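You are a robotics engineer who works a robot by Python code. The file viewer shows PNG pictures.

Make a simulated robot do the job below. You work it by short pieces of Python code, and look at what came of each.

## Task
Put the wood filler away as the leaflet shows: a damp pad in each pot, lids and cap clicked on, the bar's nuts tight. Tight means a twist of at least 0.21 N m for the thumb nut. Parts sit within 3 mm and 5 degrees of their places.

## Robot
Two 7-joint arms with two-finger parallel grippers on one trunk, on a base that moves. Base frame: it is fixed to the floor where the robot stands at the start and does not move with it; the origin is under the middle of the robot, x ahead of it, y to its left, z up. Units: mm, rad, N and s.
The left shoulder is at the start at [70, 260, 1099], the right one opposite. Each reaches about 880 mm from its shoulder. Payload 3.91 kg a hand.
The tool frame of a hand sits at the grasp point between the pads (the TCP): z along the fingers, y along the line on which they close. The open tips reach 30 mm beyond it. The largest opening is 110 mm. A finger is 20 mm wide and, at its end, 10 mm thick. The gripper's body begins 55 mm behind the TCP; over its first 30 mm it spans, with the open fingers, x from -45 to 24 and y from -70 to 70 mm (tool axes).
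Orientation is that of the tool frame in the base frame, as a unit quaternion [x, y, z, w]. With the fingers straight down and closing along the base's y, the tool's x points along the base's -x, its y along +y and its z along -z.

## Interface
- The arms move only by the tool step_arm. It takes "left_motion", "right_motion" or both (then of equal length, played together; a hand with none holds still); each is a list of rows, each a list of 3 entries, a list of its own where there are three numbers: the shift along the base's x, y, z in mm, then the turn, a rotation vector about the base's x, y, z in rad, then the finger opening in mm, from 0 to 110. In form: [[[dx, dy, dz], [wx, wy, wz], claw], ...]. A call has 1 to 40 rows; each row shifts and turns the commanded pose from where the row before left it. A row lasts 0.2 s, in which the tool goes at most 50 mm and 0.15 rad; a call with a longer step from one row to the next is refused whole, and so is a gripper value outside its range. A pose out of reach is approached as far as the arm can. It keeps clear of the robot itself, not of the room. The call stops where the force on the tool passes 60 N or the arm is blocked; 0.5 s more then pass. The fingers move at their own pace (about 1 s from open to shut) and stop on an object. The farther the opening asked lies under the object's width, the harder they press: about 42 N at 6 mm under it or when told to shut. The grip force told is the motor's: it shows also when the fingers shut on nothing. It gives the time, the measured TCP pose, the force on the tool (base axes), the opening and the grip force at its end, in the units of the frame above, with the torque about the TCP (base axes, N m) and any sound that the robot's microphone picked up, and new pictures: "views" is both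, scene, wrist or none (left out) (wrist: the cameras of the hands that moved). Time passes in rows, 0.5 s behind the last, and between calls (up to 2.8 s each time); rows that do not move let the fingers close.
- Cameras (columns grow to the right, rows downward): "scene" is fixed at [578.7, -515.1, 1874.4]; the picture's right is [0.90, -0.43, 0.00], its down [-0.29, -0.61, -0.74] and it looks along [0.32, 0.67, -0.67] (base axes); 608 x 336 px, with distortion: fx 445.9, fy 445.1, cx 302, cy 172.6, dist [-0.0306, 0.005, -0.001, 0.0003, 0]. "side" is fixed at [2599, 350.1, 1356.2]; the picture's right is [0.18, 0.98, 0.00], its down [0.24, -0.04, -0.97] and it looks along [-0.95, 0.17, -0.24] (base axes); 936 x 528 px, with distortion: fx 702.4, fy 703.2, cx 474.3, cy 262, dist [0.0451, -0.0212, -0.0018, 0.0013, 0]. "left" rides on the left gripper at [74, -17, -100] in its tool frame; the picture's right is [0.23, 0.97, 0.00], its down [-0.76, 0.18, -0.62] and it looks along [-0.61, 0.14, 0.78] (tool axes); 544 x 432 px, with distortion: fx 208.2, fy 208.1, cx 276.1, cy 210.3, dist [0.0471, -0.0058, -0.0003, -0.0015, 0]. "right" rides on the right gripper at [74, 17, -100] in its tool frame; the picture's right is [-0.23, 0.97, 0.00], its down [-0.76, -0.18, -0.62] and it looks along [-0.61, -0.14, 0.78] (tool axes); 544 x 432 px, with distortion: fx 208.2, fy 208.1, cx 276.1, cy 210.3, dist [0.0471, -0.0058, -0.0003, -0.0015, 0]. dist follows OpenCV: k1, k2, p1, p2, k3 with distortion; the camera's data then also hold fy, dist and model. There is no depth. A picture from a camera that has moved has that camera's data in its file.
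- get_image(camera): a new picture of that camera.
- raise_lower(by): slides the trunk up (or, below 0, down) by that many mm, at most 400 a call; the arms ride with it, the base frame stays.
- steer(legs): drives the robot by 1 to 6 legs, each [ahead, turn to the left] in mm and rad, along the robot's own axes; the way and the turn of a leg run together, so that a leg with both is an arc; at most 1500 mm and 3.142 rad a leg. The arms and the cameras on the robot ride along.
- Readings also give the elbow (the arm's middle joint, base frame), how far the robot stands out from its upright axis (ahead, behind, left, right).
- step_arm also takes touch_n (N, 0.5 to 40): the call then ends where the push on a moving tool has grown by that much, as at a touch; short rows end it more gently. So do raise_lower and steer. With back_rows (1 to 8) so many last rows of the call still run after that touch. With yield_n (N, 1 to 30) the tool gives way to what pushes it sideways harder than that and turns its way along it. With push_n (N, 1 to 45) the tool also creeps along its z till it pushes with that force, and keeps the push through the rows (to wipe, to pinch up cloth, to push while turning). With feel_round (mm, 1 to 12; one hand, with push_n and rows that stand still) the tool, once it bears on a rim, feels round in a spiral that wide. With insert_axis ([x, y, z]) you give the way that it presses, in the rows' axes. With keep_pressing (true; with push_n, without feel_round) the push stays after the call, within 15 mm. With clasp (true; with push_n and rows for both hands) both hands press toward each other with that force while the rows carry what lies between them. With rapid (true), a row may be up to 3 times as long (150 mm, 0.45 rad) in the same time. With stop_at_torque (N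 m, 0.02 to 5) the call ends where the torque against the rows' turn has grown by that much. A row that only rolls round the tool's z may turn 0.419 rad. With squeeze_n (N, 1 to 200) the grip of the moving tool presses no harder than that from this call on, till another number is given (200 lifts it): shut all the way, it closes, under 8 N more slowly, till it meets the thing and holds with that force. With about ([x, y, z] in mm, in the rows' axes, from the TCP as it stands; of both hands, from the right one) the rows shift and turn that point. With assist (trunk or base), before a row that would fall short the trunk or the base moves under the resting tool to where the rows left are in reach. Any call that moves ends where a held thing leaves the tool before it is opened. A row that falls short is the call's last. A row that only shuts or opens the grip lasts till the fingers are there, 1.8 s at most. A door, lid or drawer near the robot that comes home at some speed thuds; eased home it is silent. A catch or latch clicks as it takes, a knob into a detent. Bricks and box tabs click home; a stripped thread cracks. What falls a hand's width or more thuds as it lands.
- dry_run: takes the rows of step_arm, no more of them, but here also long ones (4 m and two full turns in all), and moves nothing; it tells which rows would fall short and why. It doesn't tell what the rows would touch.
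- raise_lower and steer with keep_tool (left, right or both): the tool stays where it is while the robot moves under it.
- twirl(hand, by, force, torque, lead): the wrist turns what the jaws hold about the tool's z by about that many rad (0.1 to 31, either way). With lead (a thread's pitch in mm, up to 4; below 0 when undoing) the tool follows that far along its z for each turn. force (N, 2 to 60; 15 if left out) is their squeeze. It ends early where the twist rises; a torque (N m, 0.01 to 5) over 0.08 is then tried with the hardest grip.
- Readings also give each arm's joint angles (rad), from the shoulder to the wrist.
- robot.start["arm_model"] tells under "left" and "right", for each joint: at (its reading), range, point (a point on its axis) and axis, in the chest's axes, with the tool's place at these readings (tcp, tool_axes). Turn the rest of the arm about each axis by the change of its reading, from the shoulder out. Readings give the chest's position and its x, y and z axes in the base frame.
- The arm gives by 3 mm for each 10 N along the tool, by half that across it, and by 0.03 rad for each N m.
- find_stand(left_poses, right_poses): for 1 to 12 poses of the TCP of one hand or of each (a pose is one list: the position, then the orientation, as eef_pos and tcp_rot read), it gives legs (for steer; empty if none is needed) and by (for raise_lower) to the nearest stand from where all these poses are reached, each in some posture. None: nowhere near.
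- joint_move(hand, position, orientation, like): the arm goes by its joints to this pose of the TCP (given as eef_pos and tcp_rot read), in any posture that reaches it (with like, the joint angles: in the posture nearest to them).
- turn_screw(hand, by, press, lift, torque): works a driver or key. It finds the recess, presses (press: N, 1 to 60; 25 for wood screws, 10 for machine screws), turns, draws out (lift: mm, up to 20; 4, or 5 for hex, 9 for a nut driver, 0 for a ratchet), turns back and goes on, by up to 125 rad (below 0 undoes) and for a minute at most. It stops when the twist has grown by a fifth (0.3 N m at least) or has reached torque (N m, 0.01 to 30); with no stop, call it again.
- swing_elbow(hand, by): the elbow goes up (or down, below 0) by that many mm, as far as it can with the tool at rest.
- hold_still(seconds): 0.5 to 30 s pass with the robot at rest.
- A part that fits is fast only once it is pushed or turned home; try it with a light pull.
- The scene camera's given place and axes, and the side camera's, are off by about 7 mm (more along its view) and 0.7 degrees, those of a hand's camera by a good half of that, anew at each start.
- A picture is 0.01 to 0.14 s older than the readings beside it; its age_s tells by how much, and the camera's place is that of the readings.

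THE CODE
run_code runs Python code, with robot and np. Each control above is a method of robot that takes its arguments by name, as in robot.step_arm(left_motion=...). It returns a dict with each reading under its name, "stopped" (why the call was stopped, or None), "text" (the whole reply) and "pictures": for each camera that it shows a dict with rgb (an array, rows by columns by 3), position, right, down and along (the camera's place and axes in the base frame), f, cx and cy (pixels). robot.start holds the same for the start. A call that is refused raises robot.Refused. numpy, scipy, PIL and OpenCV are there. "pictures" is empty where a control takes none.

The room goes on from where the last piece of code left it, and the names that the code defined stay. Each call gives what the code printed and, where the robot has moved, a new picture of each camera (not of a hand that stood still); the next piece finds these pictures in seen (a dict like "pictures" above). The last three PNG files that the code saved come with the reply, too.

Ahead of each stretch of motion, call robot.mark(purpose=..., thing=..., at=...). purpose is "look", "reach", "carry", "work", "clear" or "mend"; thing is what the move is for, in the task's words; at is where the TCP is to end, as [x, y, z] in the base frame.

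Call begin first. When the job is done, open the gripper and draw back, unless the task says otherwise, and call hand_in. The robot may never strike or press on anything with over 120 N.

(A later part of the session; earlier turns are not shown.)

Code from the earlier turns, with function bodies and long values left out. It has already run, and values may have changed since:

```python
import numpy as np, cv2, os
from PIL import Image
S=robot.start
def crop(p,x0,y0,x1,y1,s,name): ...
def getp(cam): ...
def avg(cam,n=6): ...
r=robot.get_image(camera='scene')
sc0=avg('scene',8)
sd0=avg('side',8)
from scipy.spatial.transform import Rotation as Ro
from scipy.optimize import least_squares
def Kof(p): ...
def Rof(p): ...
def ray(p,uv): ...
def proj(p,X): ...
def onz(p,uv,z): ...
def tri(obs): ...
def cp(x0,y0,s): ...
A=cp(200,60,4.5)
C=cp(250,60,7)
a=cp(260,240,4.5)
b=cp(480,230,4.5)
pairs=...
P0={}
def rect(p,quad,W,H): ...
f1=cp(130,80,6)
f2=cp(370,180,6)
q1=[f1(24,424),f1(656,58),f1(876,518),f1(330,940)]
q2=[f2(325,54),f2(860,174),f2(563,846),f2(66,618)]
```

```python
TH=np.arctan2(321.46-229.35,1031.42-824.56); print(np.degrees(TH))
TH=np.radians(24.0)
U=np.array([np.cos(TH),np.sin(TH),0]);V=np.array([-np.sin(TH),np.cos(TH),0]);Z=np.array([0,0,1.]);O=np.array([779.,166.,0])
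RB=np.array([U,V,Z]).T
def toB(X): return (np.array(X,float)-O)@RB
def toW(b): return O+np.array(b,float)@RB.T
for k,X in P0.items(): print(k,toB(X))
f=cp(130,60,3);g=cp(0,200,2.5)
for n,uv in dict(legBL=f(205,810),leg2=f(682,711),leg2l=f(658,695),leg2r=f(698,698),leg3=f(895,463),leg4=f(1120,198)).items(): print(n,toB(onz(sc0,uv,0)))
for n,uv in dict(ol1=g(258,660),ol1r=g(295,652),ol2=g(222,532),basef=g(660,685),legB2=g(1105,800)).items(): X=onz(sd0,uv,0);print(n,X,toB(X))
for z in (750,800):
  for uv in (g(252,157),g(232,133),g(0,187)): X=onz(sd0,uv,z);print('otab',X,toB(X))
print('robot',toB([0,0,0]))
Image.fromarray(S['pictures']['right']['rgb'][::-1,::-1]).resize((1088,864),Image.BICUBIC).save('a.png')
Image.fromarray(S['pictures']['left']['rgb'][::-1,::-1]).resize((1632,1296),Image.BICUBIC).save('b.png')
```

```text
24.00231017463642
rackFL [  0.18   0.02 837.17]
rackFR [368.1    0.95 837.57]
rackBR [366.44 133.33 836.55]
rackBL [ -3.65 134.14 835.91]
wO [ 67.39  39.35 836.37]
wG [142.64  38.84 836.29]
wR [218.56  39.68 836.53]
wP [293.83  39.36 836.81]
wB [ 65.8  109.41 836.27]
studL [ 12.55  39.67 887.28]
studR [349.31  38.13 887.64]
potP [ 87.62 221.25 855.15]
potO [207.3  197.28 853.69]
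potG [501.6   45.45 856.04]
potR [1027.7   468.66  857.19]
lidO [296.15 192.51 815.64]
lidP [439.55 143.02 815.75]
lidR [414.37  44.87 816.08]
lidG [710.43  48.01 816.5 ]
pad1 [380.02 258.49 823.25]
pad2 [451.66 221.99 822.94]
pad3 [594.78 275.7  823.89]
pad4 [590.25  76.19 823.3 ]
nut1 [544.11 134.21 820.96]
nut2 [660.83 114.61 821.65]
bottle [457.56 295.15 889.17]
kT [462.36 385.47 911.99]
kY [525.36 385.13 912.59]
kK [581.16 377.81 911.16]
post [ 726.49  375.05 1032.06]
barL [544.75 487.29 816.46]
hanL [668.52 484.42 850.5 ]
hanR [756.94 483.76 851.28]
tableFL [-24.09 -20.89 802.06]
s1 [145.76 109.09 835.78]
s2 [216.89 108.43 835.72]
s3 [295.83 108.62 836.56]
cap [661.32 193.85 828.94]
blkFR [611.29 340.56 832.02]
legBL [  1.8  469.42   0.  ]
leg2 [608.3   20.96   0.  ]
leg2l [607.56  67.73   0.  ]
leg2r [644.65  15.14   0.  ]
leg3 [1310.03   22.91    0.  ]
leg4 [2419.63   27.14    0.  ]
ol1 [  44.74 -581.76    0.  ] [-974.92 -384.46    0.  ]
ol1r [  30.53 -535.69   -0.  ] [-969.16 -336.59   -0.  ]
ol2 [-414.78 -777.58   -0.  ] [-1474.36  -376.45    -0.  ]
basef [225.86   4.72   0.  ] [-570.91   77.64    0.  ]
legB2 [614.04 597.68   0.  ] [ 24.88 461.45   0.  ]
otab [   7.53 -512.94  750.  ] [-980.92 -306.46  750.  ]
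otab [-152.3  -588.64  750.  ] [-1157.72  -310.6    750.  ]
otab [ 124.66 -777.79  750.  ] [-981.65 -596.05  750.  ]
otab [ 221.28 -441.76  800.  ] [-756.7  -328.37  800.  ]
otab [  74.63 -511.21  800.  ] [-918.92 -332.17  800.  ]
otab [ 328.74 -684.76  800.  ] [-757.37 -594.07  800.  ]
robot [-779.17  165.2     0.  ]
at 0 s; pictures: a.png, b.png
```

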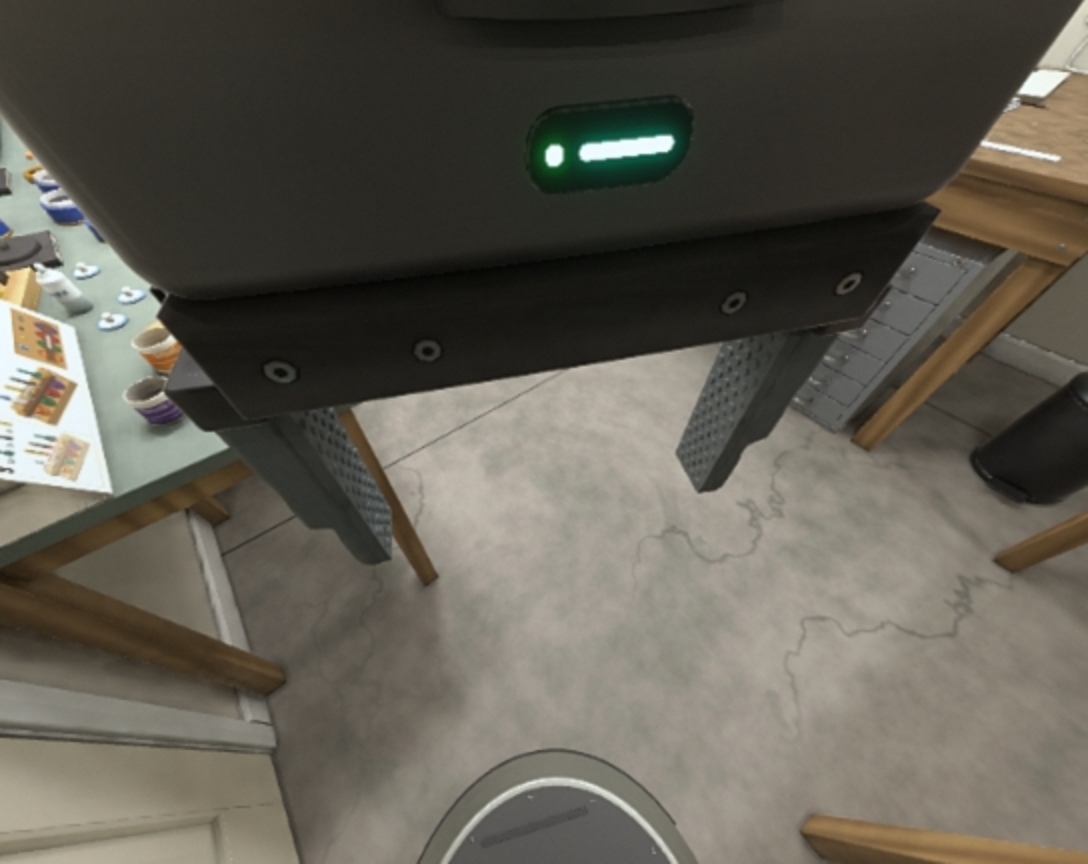

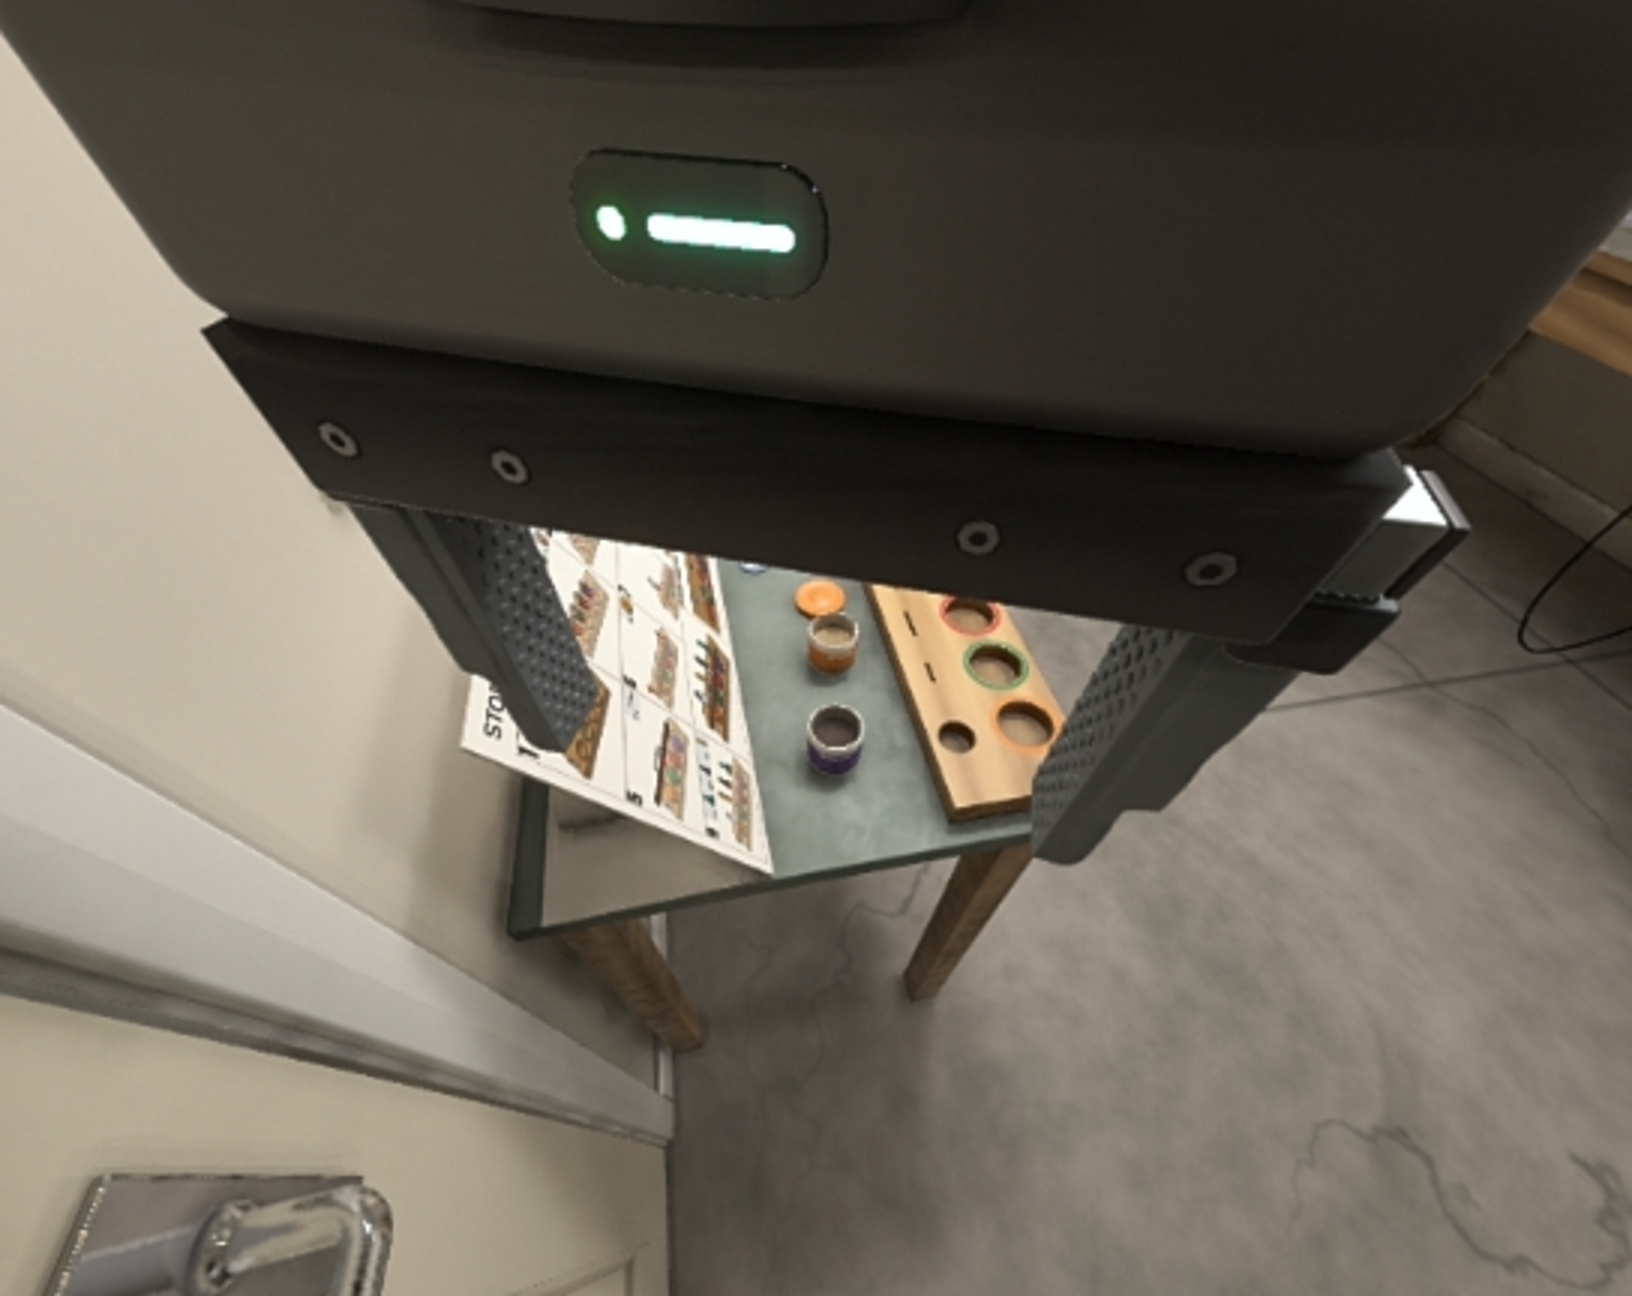

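```python
pr=S['pictures']['right'];pl=S['pictures']['left']
fl=lambda u,v,s:(543-(u/s-.5),431-(v/s-.5))
for n,uv in dict(wb=(860,448),l2=(1005,570),l3=(805,828),bin=(1000,495),legFL=(430,583),legBL=(278,685),cab=(835,430),cab2=(795,400),basefront=(555,750)).items():
    X=onz(pr,fl(*uv,2),0);print(n,X,toB(X))
print(toB(onz(pl,fl(920,998,3),0)))
AM=S['arm_model']
def fk(hand,q):
    m=AM[hand];R=np.eye(3);t=np.zeros(3);pts=[]
    for i in range(7):
        ax=np.array(m['axis'][i]);ax=ax/np.linalg.norm(ax);p=np.array(m['point'][i])
        pts.append(R@p+t)
        Ri=Ro.from_rotvec(ax*(q[i]-m['at'][i])).as_matrix()
        t=R@(p-Ri@p)+t;R=R@Ri
    return R@np.array(m['tcp'])+t,R@np.array(m['tool_axes']).T,pts
for h in ('left','right'):
    p=np.array(AM[h]['point']);print(np.linalg.norm(np.diff(p,axis=0),axis=1),np.linalg.norm(p[3]-p[1]),np.linalg.norm(p[5]-p[3]))
    q=np.array(AM[h]['at']);
    for e in (0.035,0.3,0.6):
        q[3]=e; _,_,pts=fk(h,q);print(e,np.linalg.norm(pts[5]-pts[1]))
```

```text
wb [  910.6 -1417.1     0. ] [ -523.68 -1499.76     0.  ]
l2 [  423.16 -1496.08     0.  ] [-1001.1  -1373.65     0.  ]
l3 [  47.09 -575.73    0.  ] [-970.32 -379.91    0.  ]
bin [  638.21 -1711.37     0.  ] [ -892.21 -1657.8      0.  ]
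legFL [756.21 176.72   0.  ] [-16.46  19.06   0.  ]
legBL [584.63 572.93   0.  ] [-12.06 450.8    0.  ]
cab [ 1007.11 -1388.27     0.  ] [ -423.79 -1512.68     0.  ]
cab2 [ 1183.87 -1340.57     0.  ] [ -242.91 -1540.99     0.  ]
basefront [287.65 -86.31   0.  ] [-551.49  -30.64    0.  ]
[-28.3   42.48   0.  ]
[ 72.3  113.55 266.67 234.12  77.52  55.  ] 379.68203802655717 254.5359699531679
0.035 624.7765586995736
0.3 626.4382097748796
0.6 615.9130648980848
[ 72.4  113.47 266.72 234.18  77.57  55.  ] 379.65239364450207 263.1985752241072
0.035 634.1116150135402
0.3 635.6133038372798
0.6 624.6088823398574
at 0 s; pictures: none, as the robot has not moved
```

```python
crop(sc0,140,55,200,115,12,'a.png')
crop(sd0,455,135,515,195,12,'b.png')
crop(sd0,90,25,410,235,4.5,'c.png')
```

```text
at 0 s; pictures: a.png, b.png, c.png
```

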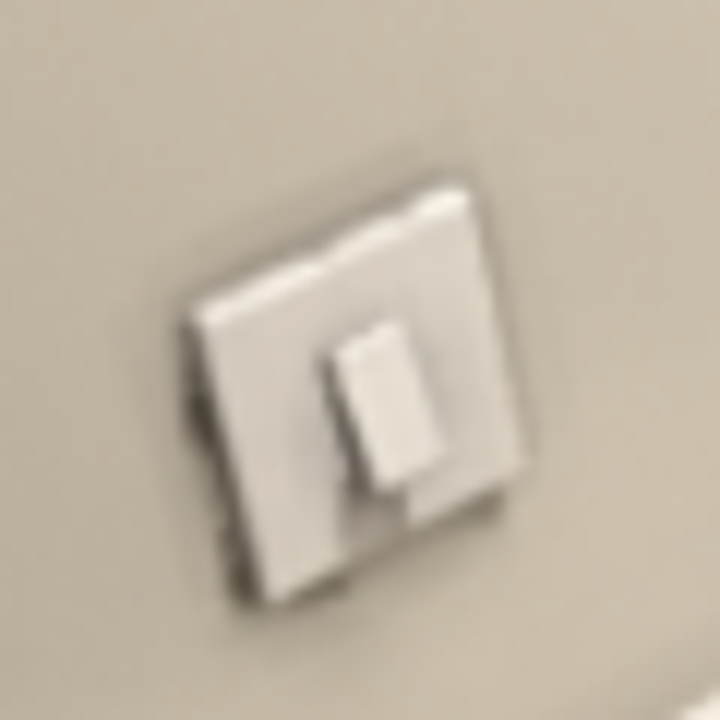

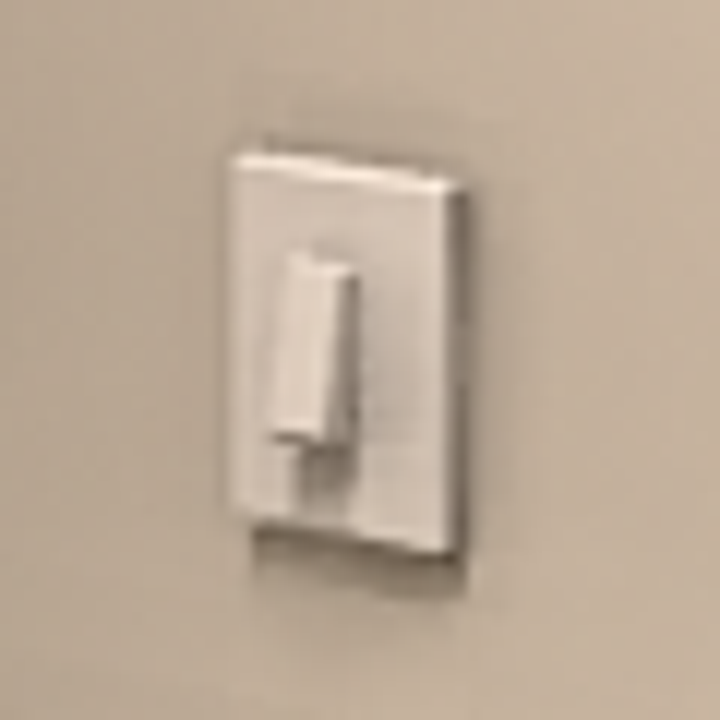

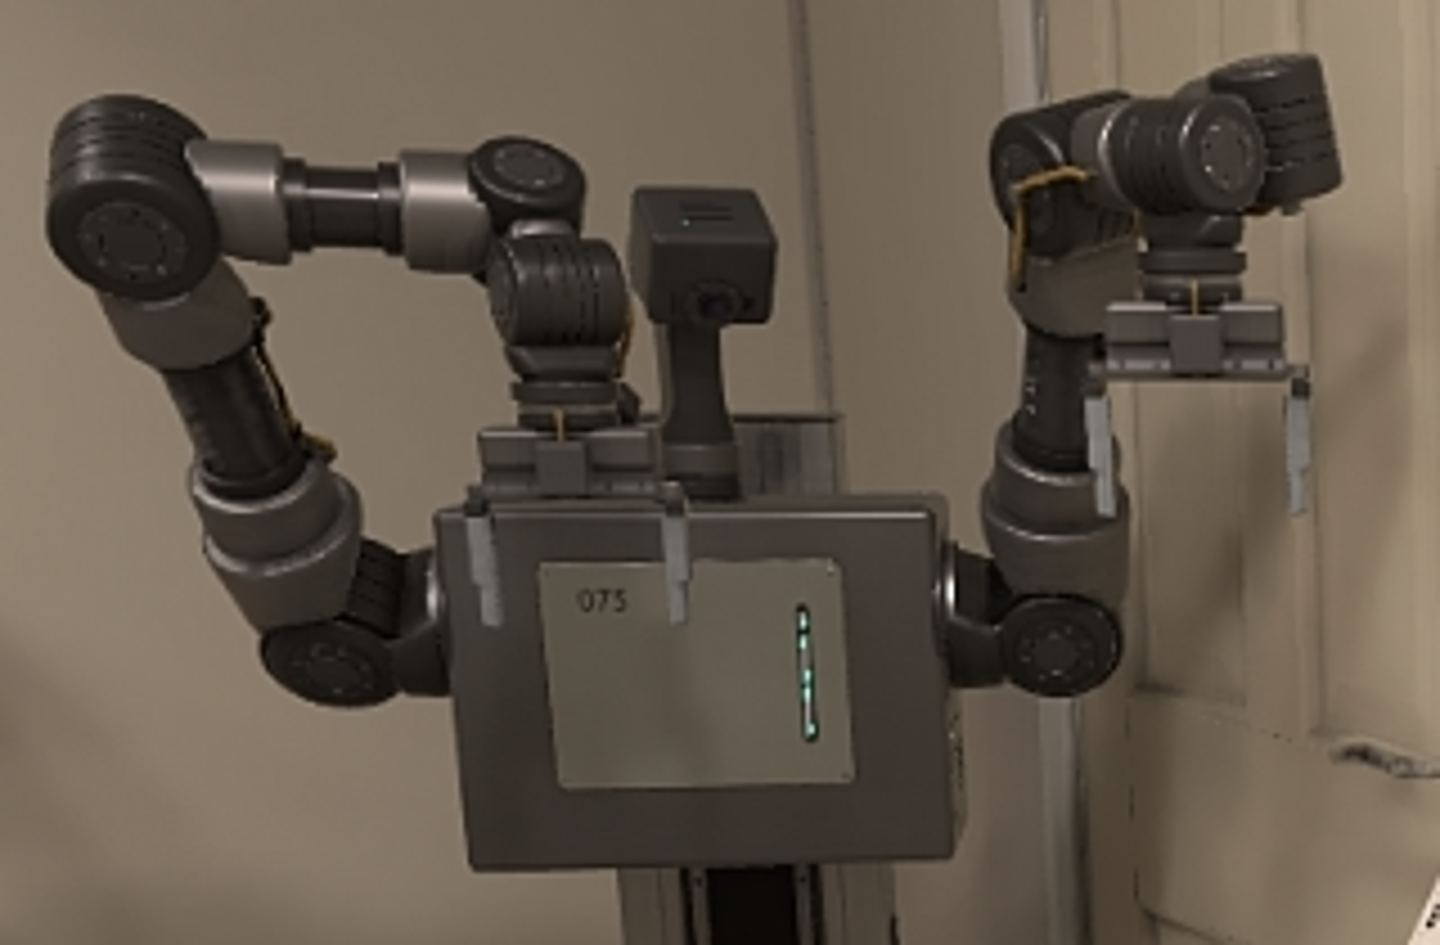

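```python
f1=cp(140,55,12);f2=cp(455,135,12);f3=cp(90,25,4.5)
for u,v in [((200,322),(232,162)),((468,197),(443,187)),((527,463),(443,548)),((272,602),(236,515))]:
    X,e=tri([(sc0,f1(*u)),(sd0,f2(*v))]);print(toB(X),e)
print('backleft',toB(onz(sc0,f(42,437),804)),toB(onz(pl,fl(510,930,3),804)),toB(onz(pl,fl(775,880,3),804)))
def onx(p,uv,x):
    o,d=ray(p,uv);return o+d*(x-o[0])/d[0]
for x in (100,130,160):
    print(x,[onx(sd0,f3(*uv),x) for uv in [(472,868),(955,858),(440,515),(930,512)]])
for h,uvs,x in (('L',[(1105,305),(1285,305),(1105,515),(1297,515),(1340,180),(1170,160)],530),('R',[(478,432),(655,430),(492,625),(678,622)],330)):
    print(h,[onx(sd0,f3(*uv),x) for uv in uvs])
```

```text
[ 131.95  518.9  1194.18] [6.5, 6.5]
[ 213.37  519.33 1193.89] [5.7, 5.7]
[ 214.85  519.31 1114.8 ] [5.9, 5.9]
[ 132.98  519.18 1113.31] [5.8, 5.8]
backleft [-24.59 518.52 804.  ] [-42.67 511.87 804.  ] [-44.82 296.68 804.  ]
100 [array([ 100.  , -170.86,  915.73]), array([100.  , 183.16, 913.  ]), array([ 100.  , -167.72, 1178.3 ]), array([ 100.  ,  181.01, 1177.79])]
130 [array([ 130.  , -164.6 ,  921.01]), array([130.  , 185.16, 918.32]), array([ 130.  , -161.51, 1180.44]), array([ 130.  ,  183.04, 1179.93])]
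160 [array([ 160.  , -158.35,  926.3 ]), array([160.  , 187.16, 923.64]), array([ 160.  , -155.29, 1182.57]), array([ 160.  ,  185.07, 1182.07])]
L [array([ 530.  ,  323.85, 1333.94]), array([ 530.  ,  434.82, 1334.09]), array([ 530.  ,  317.31, 1205.63]), array([ 530.  ,  437.68, 1204.37]), array([ 530.  ,  471.63, 1409.39]), array([ 530.  ,  367.66, 1420.38])]
R [array([ 330.  ,  -90.91, 1248.69]), array([ 330.  ,   21.22, 1249.73]), array([ 330.  ,  -94.36, 1121.5 ]), array([ 330.  ,   25.38, 1121.83])]
at 0 s; pictures: none, as the robot has not moved
```

```python
crop(sc0,320,0,420,110,9,'a.png')
crop(sd0,690,215,910,480,4,'b.png')
def tool(yaw=0,lean=0,side=0):
    # orientation in bench axes; yaw 0: camera (tool x) toward the bench's front (-v). lean>0: wrist toward camera side
    R0=np.array([[0,-1,0],[-1,0,0],[0,0,-1.]]).T  # cols x=-v, y=-u, z=down
    return Ro.from_euler('z',yaw,degrees=True).as_matrix()@R0@Ro.from_euler('y',-lean,degrees=True).as_matrix()@Ro.from_euler('x',side,degrees=True).as_matrix()
print(tool(0,15),np.linalg.det(tool()))
def pose7(b,R): return list(map(float,toW(b)))+list(map(float,Ro.from_matrix(RB@R).as_quat()))
r=robot.find_stand(left_poses=[pose7([1028,469,860],tool(0,15))]);print(r['text'])
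```

```text
[[ 0.   -1.    0.  ]
 [-0.97  0.    0.26]
 [-0.26  0.   -0.97]] 1.0
legs: None
by: None
at 0 s; pictures: scene, side, a.png, b.png
```

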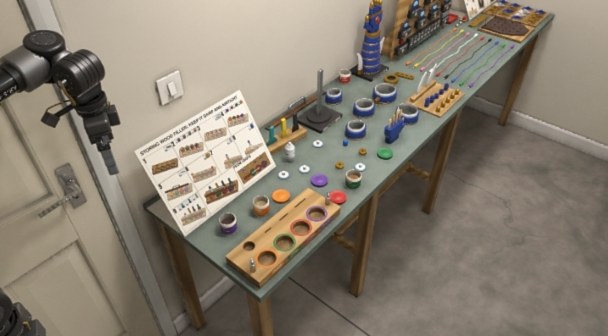

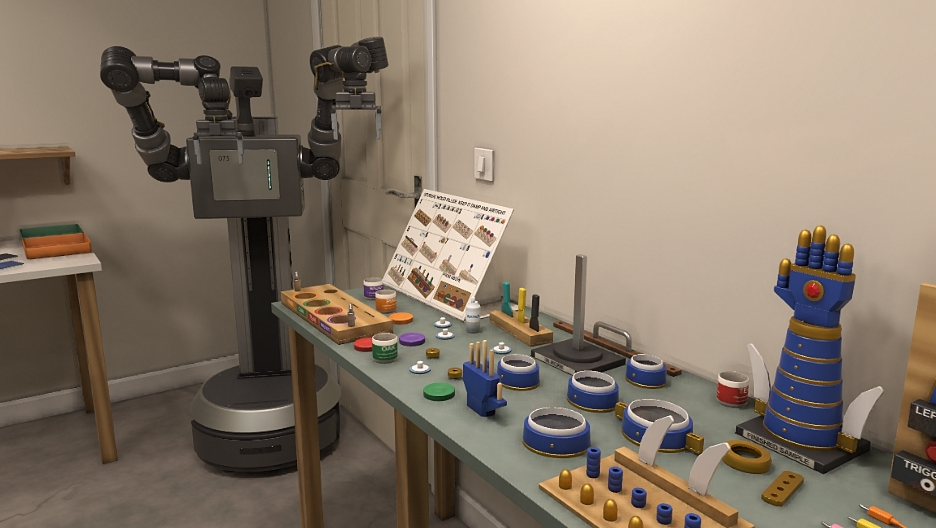

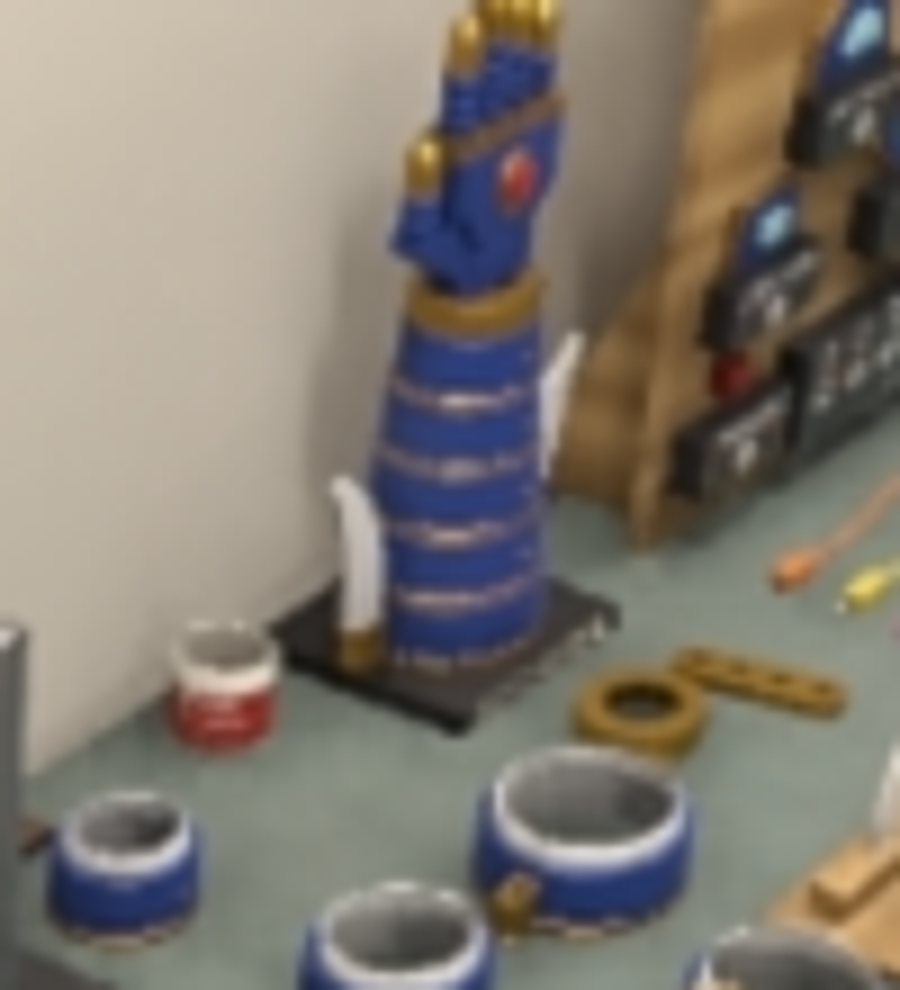

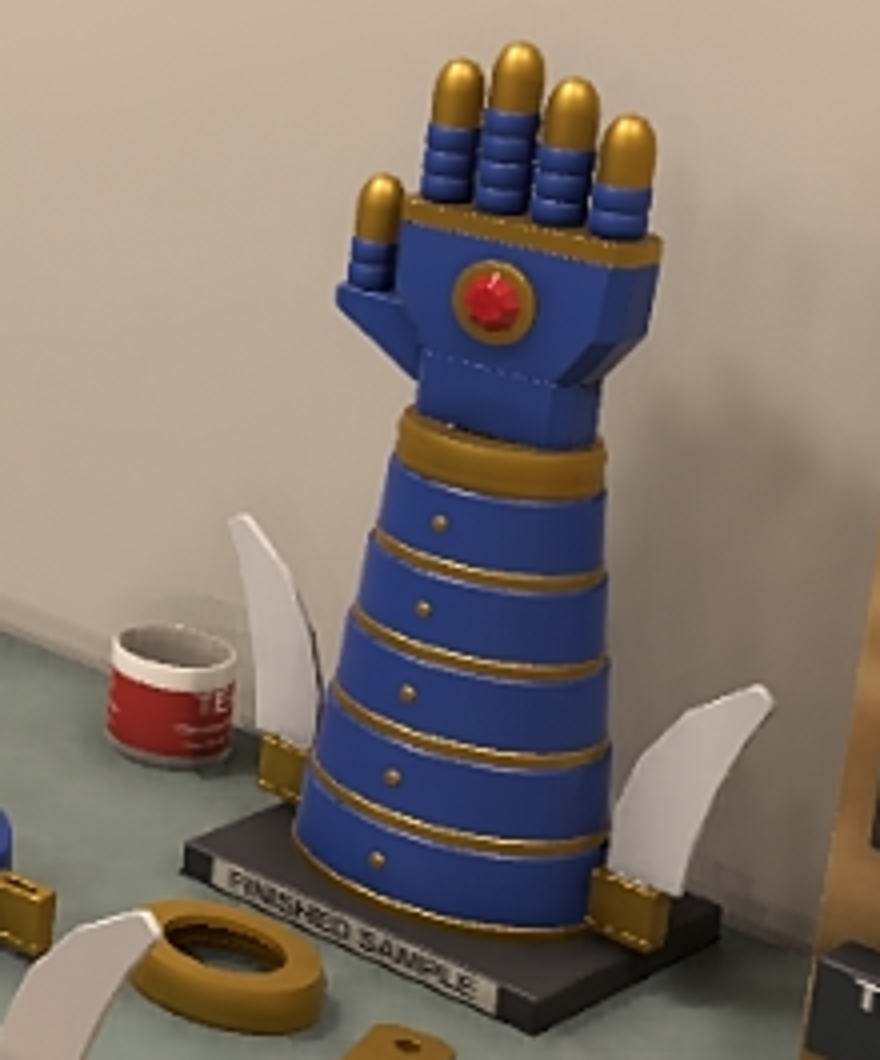

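```python
f1=cp(320,0,9);f2=cp(690,215,4)
for n,u,v in [('fin',(340,482),(238,518)),('thumb',(425,142),(383,176)),('base',(465,715),(185,845)),('idx',(465,18),(460,60))]:
    X,e=tri([(sc0,f1(*u)),(sd0,f2(*v))]);print(n,toB(X),e)
for n,u,v in [('ring1',C(590,222),b(752,586)),('ring2',C(803,300),b(512,670)),('ring3',C(746,454),b(174,590)),('ring4',C(950,202),b(805,816)),('hand',C(1035,345),a(1012,452)),('hand0',C(980,412),a(952,466))]:
    X,e=tri([(sc0,u),(sd0,v)]);print(n,toB(X),e)
def chestB(u,v,hd,z=1098.5):
    return np.array([u,v,z]),Ro.from_euler('z',hd,degrees=True).as_matrix()
def ik(hand,pb,Rb,chest,q0=None,w=0.002):
    c,Rc=chest;pt=Rc.T@(np.array(pb,float)-c);Rt=Rc.T@Rb
    m=AM[hand];rg=np.array(m['range']);q0=np.array(m['at'] if q0 is None else q0,float);q0=np.clip(q0,rg[:,0]+1e-3,rg[:,1]-1e-3)
    def res(q):
        p,R,_=fk(hand,q);return np.r_[(p-pt)/100,Ro.from_matrix(R@Rt.T).as_rotvec()*2,w*(q-q0)]
    s=least_squares(res,q0,bounds=(rg[:,0],rg[:,1]))
    p,R,pts=fk(hand,s.x)
    return s.x,np.linalg.norm(s.fun[:3])*100,np.degrees(np.linalg.norm(s.fun[3:6])/2),np.array(pts)@Rc.T+c
for st in [(760,-320,15),(760,-330,25),(780,-330,20)]:
  for yaw,lean in ((0,15),(-15,15)):
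    q,e,er,pts=ik('left',[1028,469,862],tool(yaw,lean),chestB(*st));print(st,yaw,q,round(e,1),round(er,1),pts[[1,3,4,5]].round().tolist())
```

```text
fin [1073.52  438.83  939.94] [7.7, 7.7]
thumb [1119.8   439.24 1096.63] [7.4, 7.4]
base [1107.05  373.22  821.85] [6.2, 6.2]
idx [1144.86  439.96 1147.46] [7.8, 7.8]
ring1 [877.49 414.15 849.48] [5.9, 5.9]
ring2 [888.81 265.11 851.08] [5.8, 5.8]
ring3 [745.56 205.3  848.92] [4.3, 4.3]
ring4 [1041.37  260.92  849.95] [4.2, 4.2]
hand [816.25  77.59 939.92] [5.2, 5.2]
hand0 [771.53  80.37 919.68] [5.2, 5.2]
(760, -320, 15) 0 [ 2.    0.36  2.12  1.47  0.67  0.31 -2.23] 0.0 0.0 [[760.0, -51.0, 1099.0], [1029.0, 184.0, 1228.0], [1009.0, 387.0, 1113.0], [1028.0, 420.0, 1046.0]]
(760, -320, 15) -15 [ 2.01  0.38  2.1   1.49  0.73  0.25 -2.5 ] 0.0 0.0 [[760.0, -51.0, 1099.0], [1023.0, 189.0, 1229.0], [995.0, 391.0, 1114.0], [1015.0, 421.0, 1046.0]]
(760, -330, 25) 0 [ 1.94  0.21  2.25  1.28  0.66  0.43 -2.11] 0.0 0.0 [[713.0, -65.0, 1099.0], [984.0, 176.0, 1212.0], [1000.0, 386.0, 1109.0], [1028.0, 420.0, 1046.0]]
(760, -330, 25) -15 [ 1.94  0.23  2.22  1.3   0.72  0.36 -2.37] 0.0 0.0 [[713.0, -65.0, 1099.0], [980.0, 180.0, 1213.0], [987.0, 390.0, 1111.0], [1015.0, 421.0, 1046.0]]
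(780, -330, 20) 0 [ 1.98  0.3   2.16  1.42  0.67  0.34 -2.21] 0.0 0.0 [[757.0, -62.0, 1099.0], [1021.0, 181.0, 1224.0], [1007.0, 386.0, 1112.0], [1028.0, 420.0, 1046.0]]
(780, -330, 20) -15 [ 1.99  0.32  2.14  1.43  0.73  0.28 -2.48] 0.0 0.0 [[757.0, -62.0, 1099.0], [1015.0, 186.0, 1225.0], [993.0, 391.0, 1113.0], [1015.0, 421.0, 1046.0]]
at 0 s; pictures: none, as the robot has not moved
```

```python
ST={'r':S}
def upd(r):
    if 'left_eef_pos' in r or 'right_eef_pos' in r:
        d=dict(ST['r']);d.update(r);ST['r']=d
    return r
def cur(h):
    r=ST['r'];return toB(r[h+'_eef_pos']),RB.T@Ro.from_quat(r[h+'_tcp_rot']).as_matrix()
def base():
    x,y,hd=ST['r']['robot x, y, heading'];b=toB([x,y,0]);return b[0],b[1],np.degrees(hd)-24
def chest():
    r=ST['r'];return toB(r['chest position']),RB.T@np.array(r['chest axes']).T
def simlegs(s,legs):
    u,v,h=s;h=np.radians(h)
    for d,t in legs:
        for i in range(100):
            u+=d/100*np.cos(h+t/200);v+=d/100*np.sin(h+t/200);h+=t/100
        print(round(u),round(v),round(np.degrees(h),1))
legs=[[108,-np.radians(31)],[478,0],[575,np.radians(55)],[393,np.radians(90)]]
legs=[[float(a_),float(b_)] for a_,b_ in legs]
simlegs(base(),legs)
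robot.mark(purpose='reach',thing='red pot of wood filler',at=list(map(float,toW([363,12,1150]))))
r=upd(robot.steer(legs=legs));print(r['text']);print(base(),chest())
```

```text
-695 99 -54.8
-419 -291 -54.8
72 -545 0.2
322 -294 90.2
t: 11.6
left_eef_pos: [637.4, 353.8, 1234.5]
left_tcp_rot: [0.846, -0.532, 0.0, 0.0]
left_wrist_force: [-0.6, -0.2, -0.1]
left_moment: [0.02, 0.01, 0.0]
left_grip_width: 110.2
left_finger_force: 0.0
left_joint angles: [2.655, 0.058, 2.499, 1.166, 1.464, 1.328, -2.283]
left_elbow: [808.4, 164.6, 1415.8]
right_eef_pos: [1098.7, 353.2, 1149.0]
right_tcp_rot: [0.847, -0.532, 0.0, 0.001]
right_wrist_force: [0.8, -0.4, -0.2]
right_moment: [-0.01, -0.03, 0.0]
right_grip_width: 110.3
right_finger_force: 0.0
right_joint angles: [2.466, 0.192, -1.438, 2.042, -1.333, 0.904, -2.683]
right_elbow: [1337.0, 452.4, 1397.9]
trunk travel left (down, up): [-609.0, 331.0]
robot x, y, heading: [1190.5, 49.3, 2.017]
stands out: [567.0, 284.0, 487.0, 369.0]
chest position: [1193.3, 51.3, 1098.3]
chest axes: [[-0.4323, 0.9017, 0.0], [-0.9017, -0.4323, 0.0], [0.0, 0.0, 1.0]]
cut short: leg 3, 4
(np.float64(328.4577895729844), np.float64(-273.9828835325833), np.float64(91.56558727788703)) (array([ 331.83, -273.29, 1098.3 ]), array([[-0.03, -1.  ,  0.  ],
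       [ 1.  , -0.03,  0.  ],
       [ 0.  ,  0.  ,  1.  ]]))
at 12 s; pictures: scene, right, left, side
```

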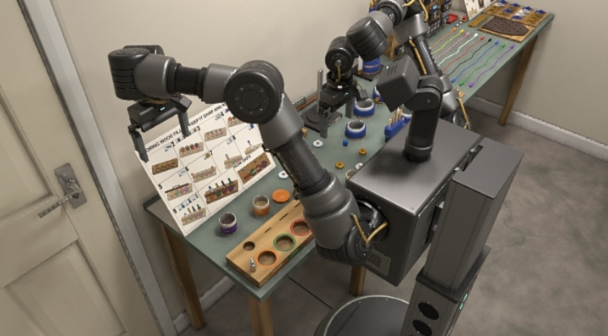

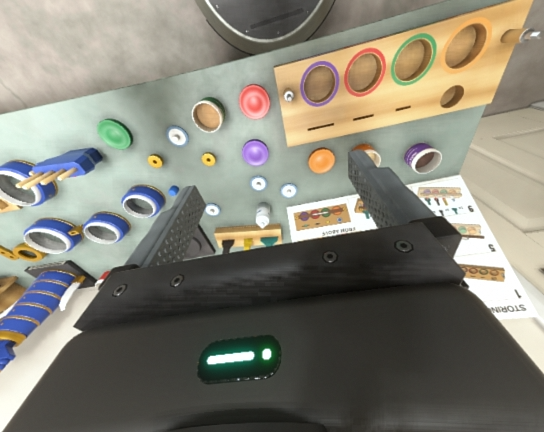

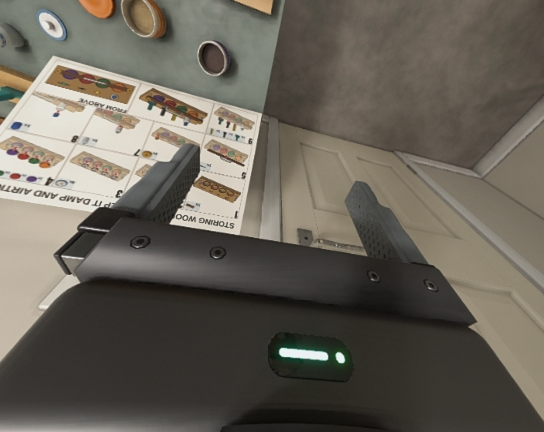

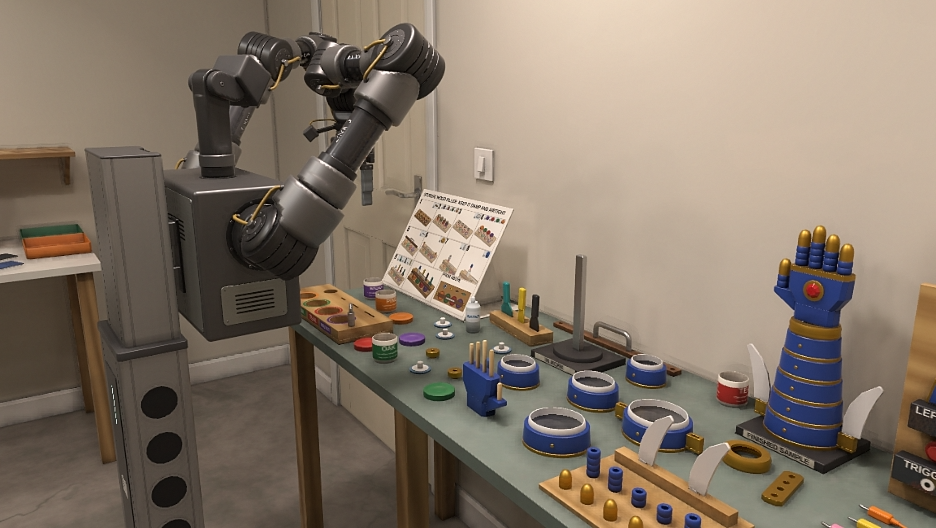

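```python
VIEWS=[]
def snap(h,n=4,tag=''):
    p=avg(h,n);pb,Rb=cur(h)
    p=dict(p);p['hand']=h;p['tp']=pb;p['tR']=Rb;p['grip']=ST['r'][h+'_grip_width'];p['tag']=tag;p['id']=len(VIEWS)
    VIEWS.append(p);return p
def show(p,name,s=3,box=None):
    im=Image.fromarray(p['rgb'] if isinstance(p,dict) else p)
    if box: im=im.crop(box)
    im.resize((int(im.width*s),int(im.height*s)),Image.BICUBIC).save(name)
v0=snap('right',6,'start');v1=snap('left',6,'start')
for v in (v0,v1):
    print((toB(v['position'])-v['tp'])@v['tR'], v['tR'].T@RB.T@Rof(v))
q=proj(v1,[[570.66,567.19,1069.46],[949.87,743.84,1069.8],[1015.31,609.34,810.4],[635.05,430.47,808.46]]);print(q)
Image.fromarray(rect(v1,q,1400,1000)).save('a.png')
show(v0,'b.png',3,(0,0,544,290))
```

```text
[  73.45   17.98 -101.19] [[-0.23 -0.76 -0.61]
 [ 0.97 -0.18 -0.14]
 [ 0.   -0.62  0.78]]
[  73.5   -16.04 -100.8 ] [[ 0.23 -0.76 -0.61]
 [ 0.97  0.18  0.14]
 [ 0.   -0.62  0.78]]
[[231.47 240.69]
 [-65.53 194.81]
 [ 44.    58.73]
 [256.4  116.62]]
at 12 s; pictures: a.png, b.png
```

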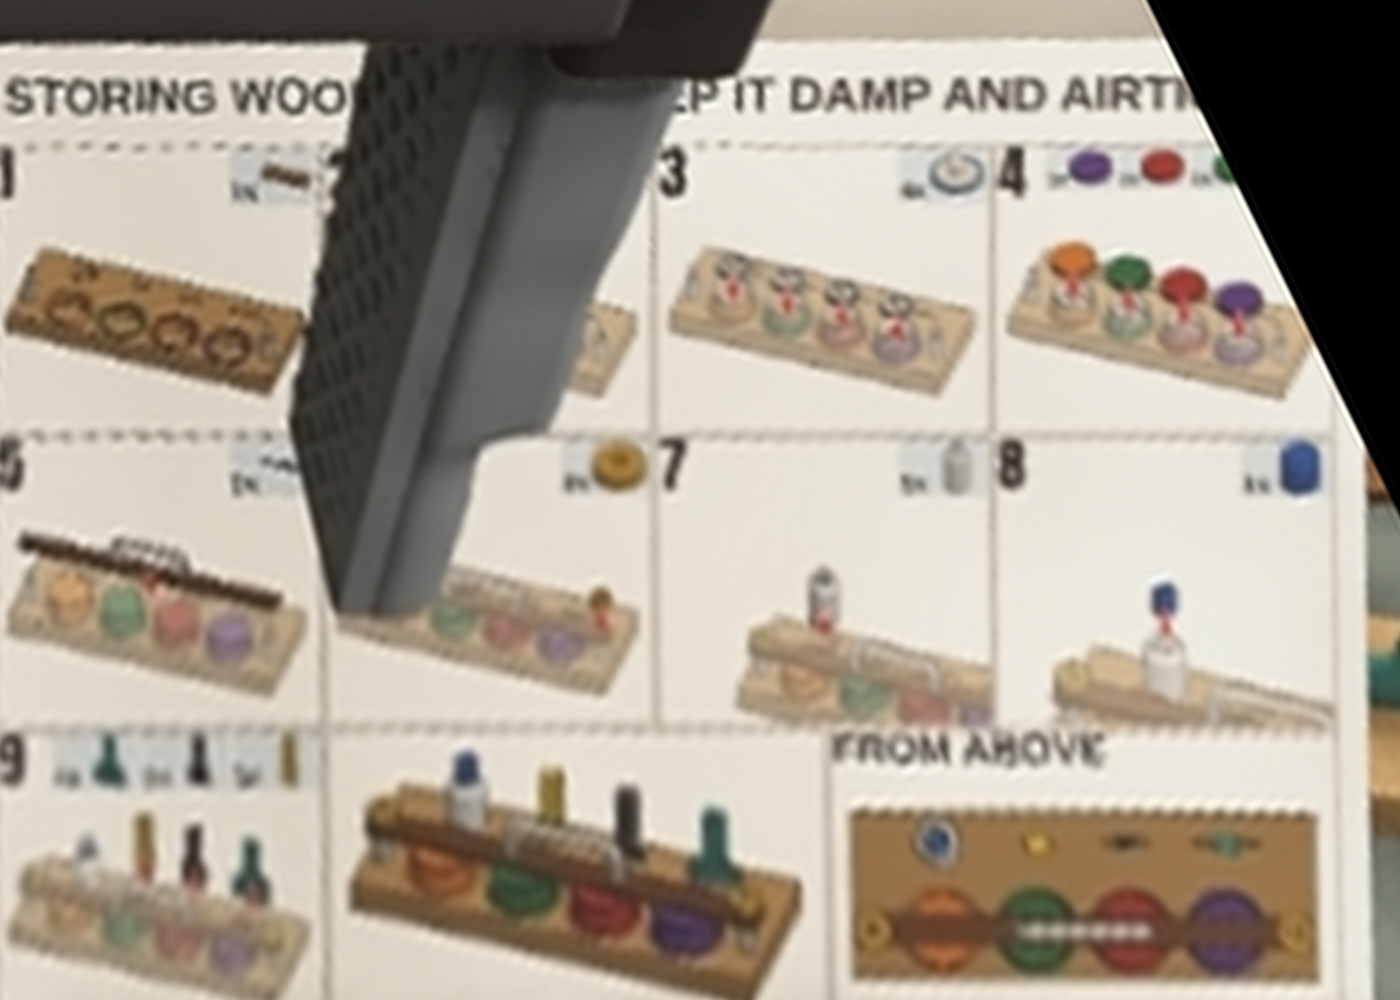

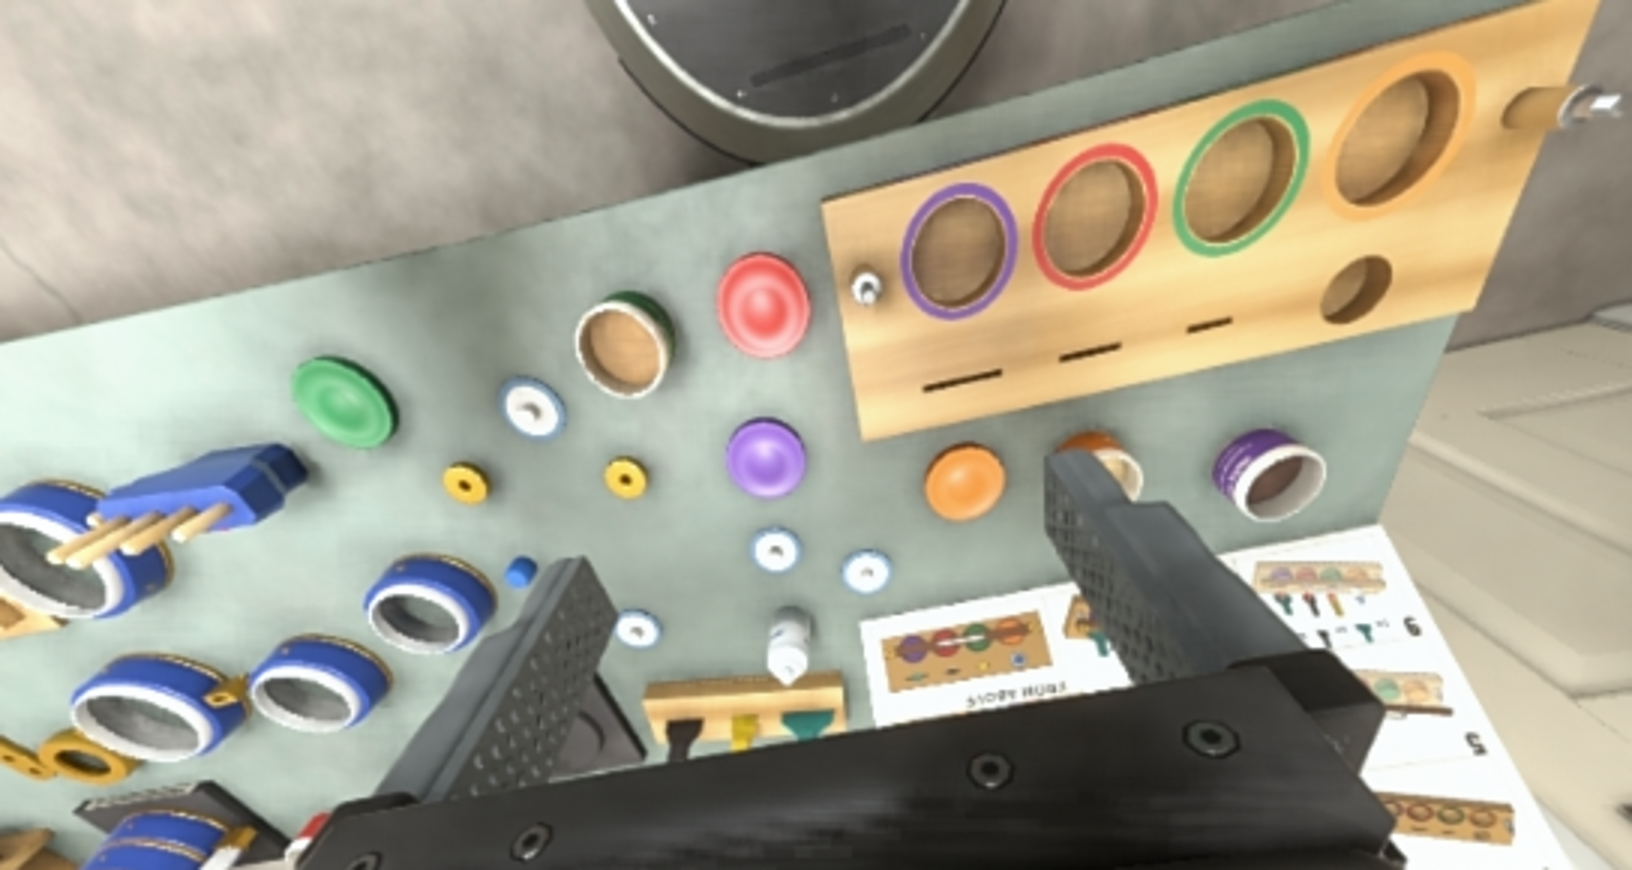

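```python
from PIL import ImageDraw
def nomR(h):
    s=1 if h=='left' else -1
    Rs=[v['tR'].T@RB.T@Rof(v) for v in VIEWS if v['hand']==h]
    return Ro.from_matrix(Rs).mean().as_matrix()
MN={h:(np.array([74,-17 if h=='left' else 17,-100.]),nomR(h)) for h in ('left','right')}
print(MN['left'][1].round(4).tolist(),MN['right'][1].round(4).tolist())
CAL={'left':np.zeros(6),'right':np.zeros(6)}
def mount(h,c=None):
    c=CAL[h] if c is None else c
    return MN[h][0]+c[:3],Ro.from_rotvec(c[3:]/1000).as_matrix()@MN[h][1]
def mk(v,pos,R):
    d={k:v[k] for k in ('f','fy','cx','cy','dist','rgb')};d.update(position=pos,right=R[:,0],down=R[:,1],along=R[:,2]);return d
def camT(v,c=None):
    t,R=mount(v['hand'],c);return mk(v,t,R)
def camB(v,c=None,dp=None):
    if 'hand' not in v:
        return mk(v,toB(v['position']),RB.T@Rof(v))
    t,R=mount(v['hand'],c);tp,tR=v['tp'],v['tR']
    if dp is None: dp=v.get('dp')
    if dp is not None: tp=tp+dp[:3];tR=Ro.from_rotvec(dp[3:]/1000).as_matrix()@tR
    return mk(v,tp+tR@t,tR@R)
def overlay(cam,polys,name,box,s,pts=None,gamma=1,save=True):
    rgb=cam['rgb'] if gamma==1 else (255*(cam['rgb']/255.)**gamma).astype(np.uint8)
    box=tuple(int(x) for x in box)
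    im=Image.fromarray(rgb).crop(box);im=im.resize((int(im.width*s),int(im.height*s)),Image.BICUBIC);d=ImageDraw.Draw(im)
    for P in polys:
        uv=(proj(cam,P)+.5-box[:2])*s
        if len(uv)==1: d.ellipse([uv[0,0]-2,uv[0,1]-2,uv[0,0]+2,uv[0,1]+2],fill=(255,0,255))
        else: d.line([tuple(x) for x in uv],fill=(255,0,255),width=1)
    if pts is not None:
        for x in (np.array(pts)+.5-box[:2])*s: d.ellipse([x[0]-1,x[1]-1,x[0]+1,x[1]+1],fill=(0,255,255))
    if save: im.save(name)
    return im
def fingers(g):
    out=[]
    for s in (1,-1):
        y=s*g/2;y2=s*(g/2+10)
        out+=[[[10,y,-30],[10,y,30],[-10,y,30],[-10,y,-30]],[[10,y,30],[10,y2,30],[10,y2,10]]]
    return out
def tile(ims,name,cols=2):
    w=max(i.width for i in ims);h=max(i.height for i in ims);rows=(len(ims)+cols-1)//cols
    T=Image.new('RGB',(w*cols,h*rows))
    for k,i in enumerate(ims):T.paste(i,((k%cols)*w,(k//cols)*h))
    T.save(name)
rs=dict(v0);rs['rgb']=S['pictures']['right']['rgb'];ls=dict(v1);ls['rgb']=S['pictures']['left']['rgb']
tile([overlay(camT(rs),fingers(110.2),'',(150,170,220,240),10,gamma=.6,save=False),overlay(camT(rs),fingers(110.2),'',(335,135,405,205),10,gamma=.6,save=False),
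overlay(camT(v1),fingers(110.2),'',(145,130,215,200),10,gamma=.6,save=False),overlay(camT(v1),fingers(110.2),'',(330,165,400,235),10,gamma=.6,save=False)],'a.png')
```

```text
[[0.2261, -0.7617, -0.6072], [0.9741, 0.1776, 0.1398], [0.0014, -0.6231, 0.7821]] [[-0.229, -0.7601, -0.6081], [0.9734, -0.1784, -0.1435], [0.0006, -0.6248, 0.7807]]
at 12 s; pictures: a.png
```

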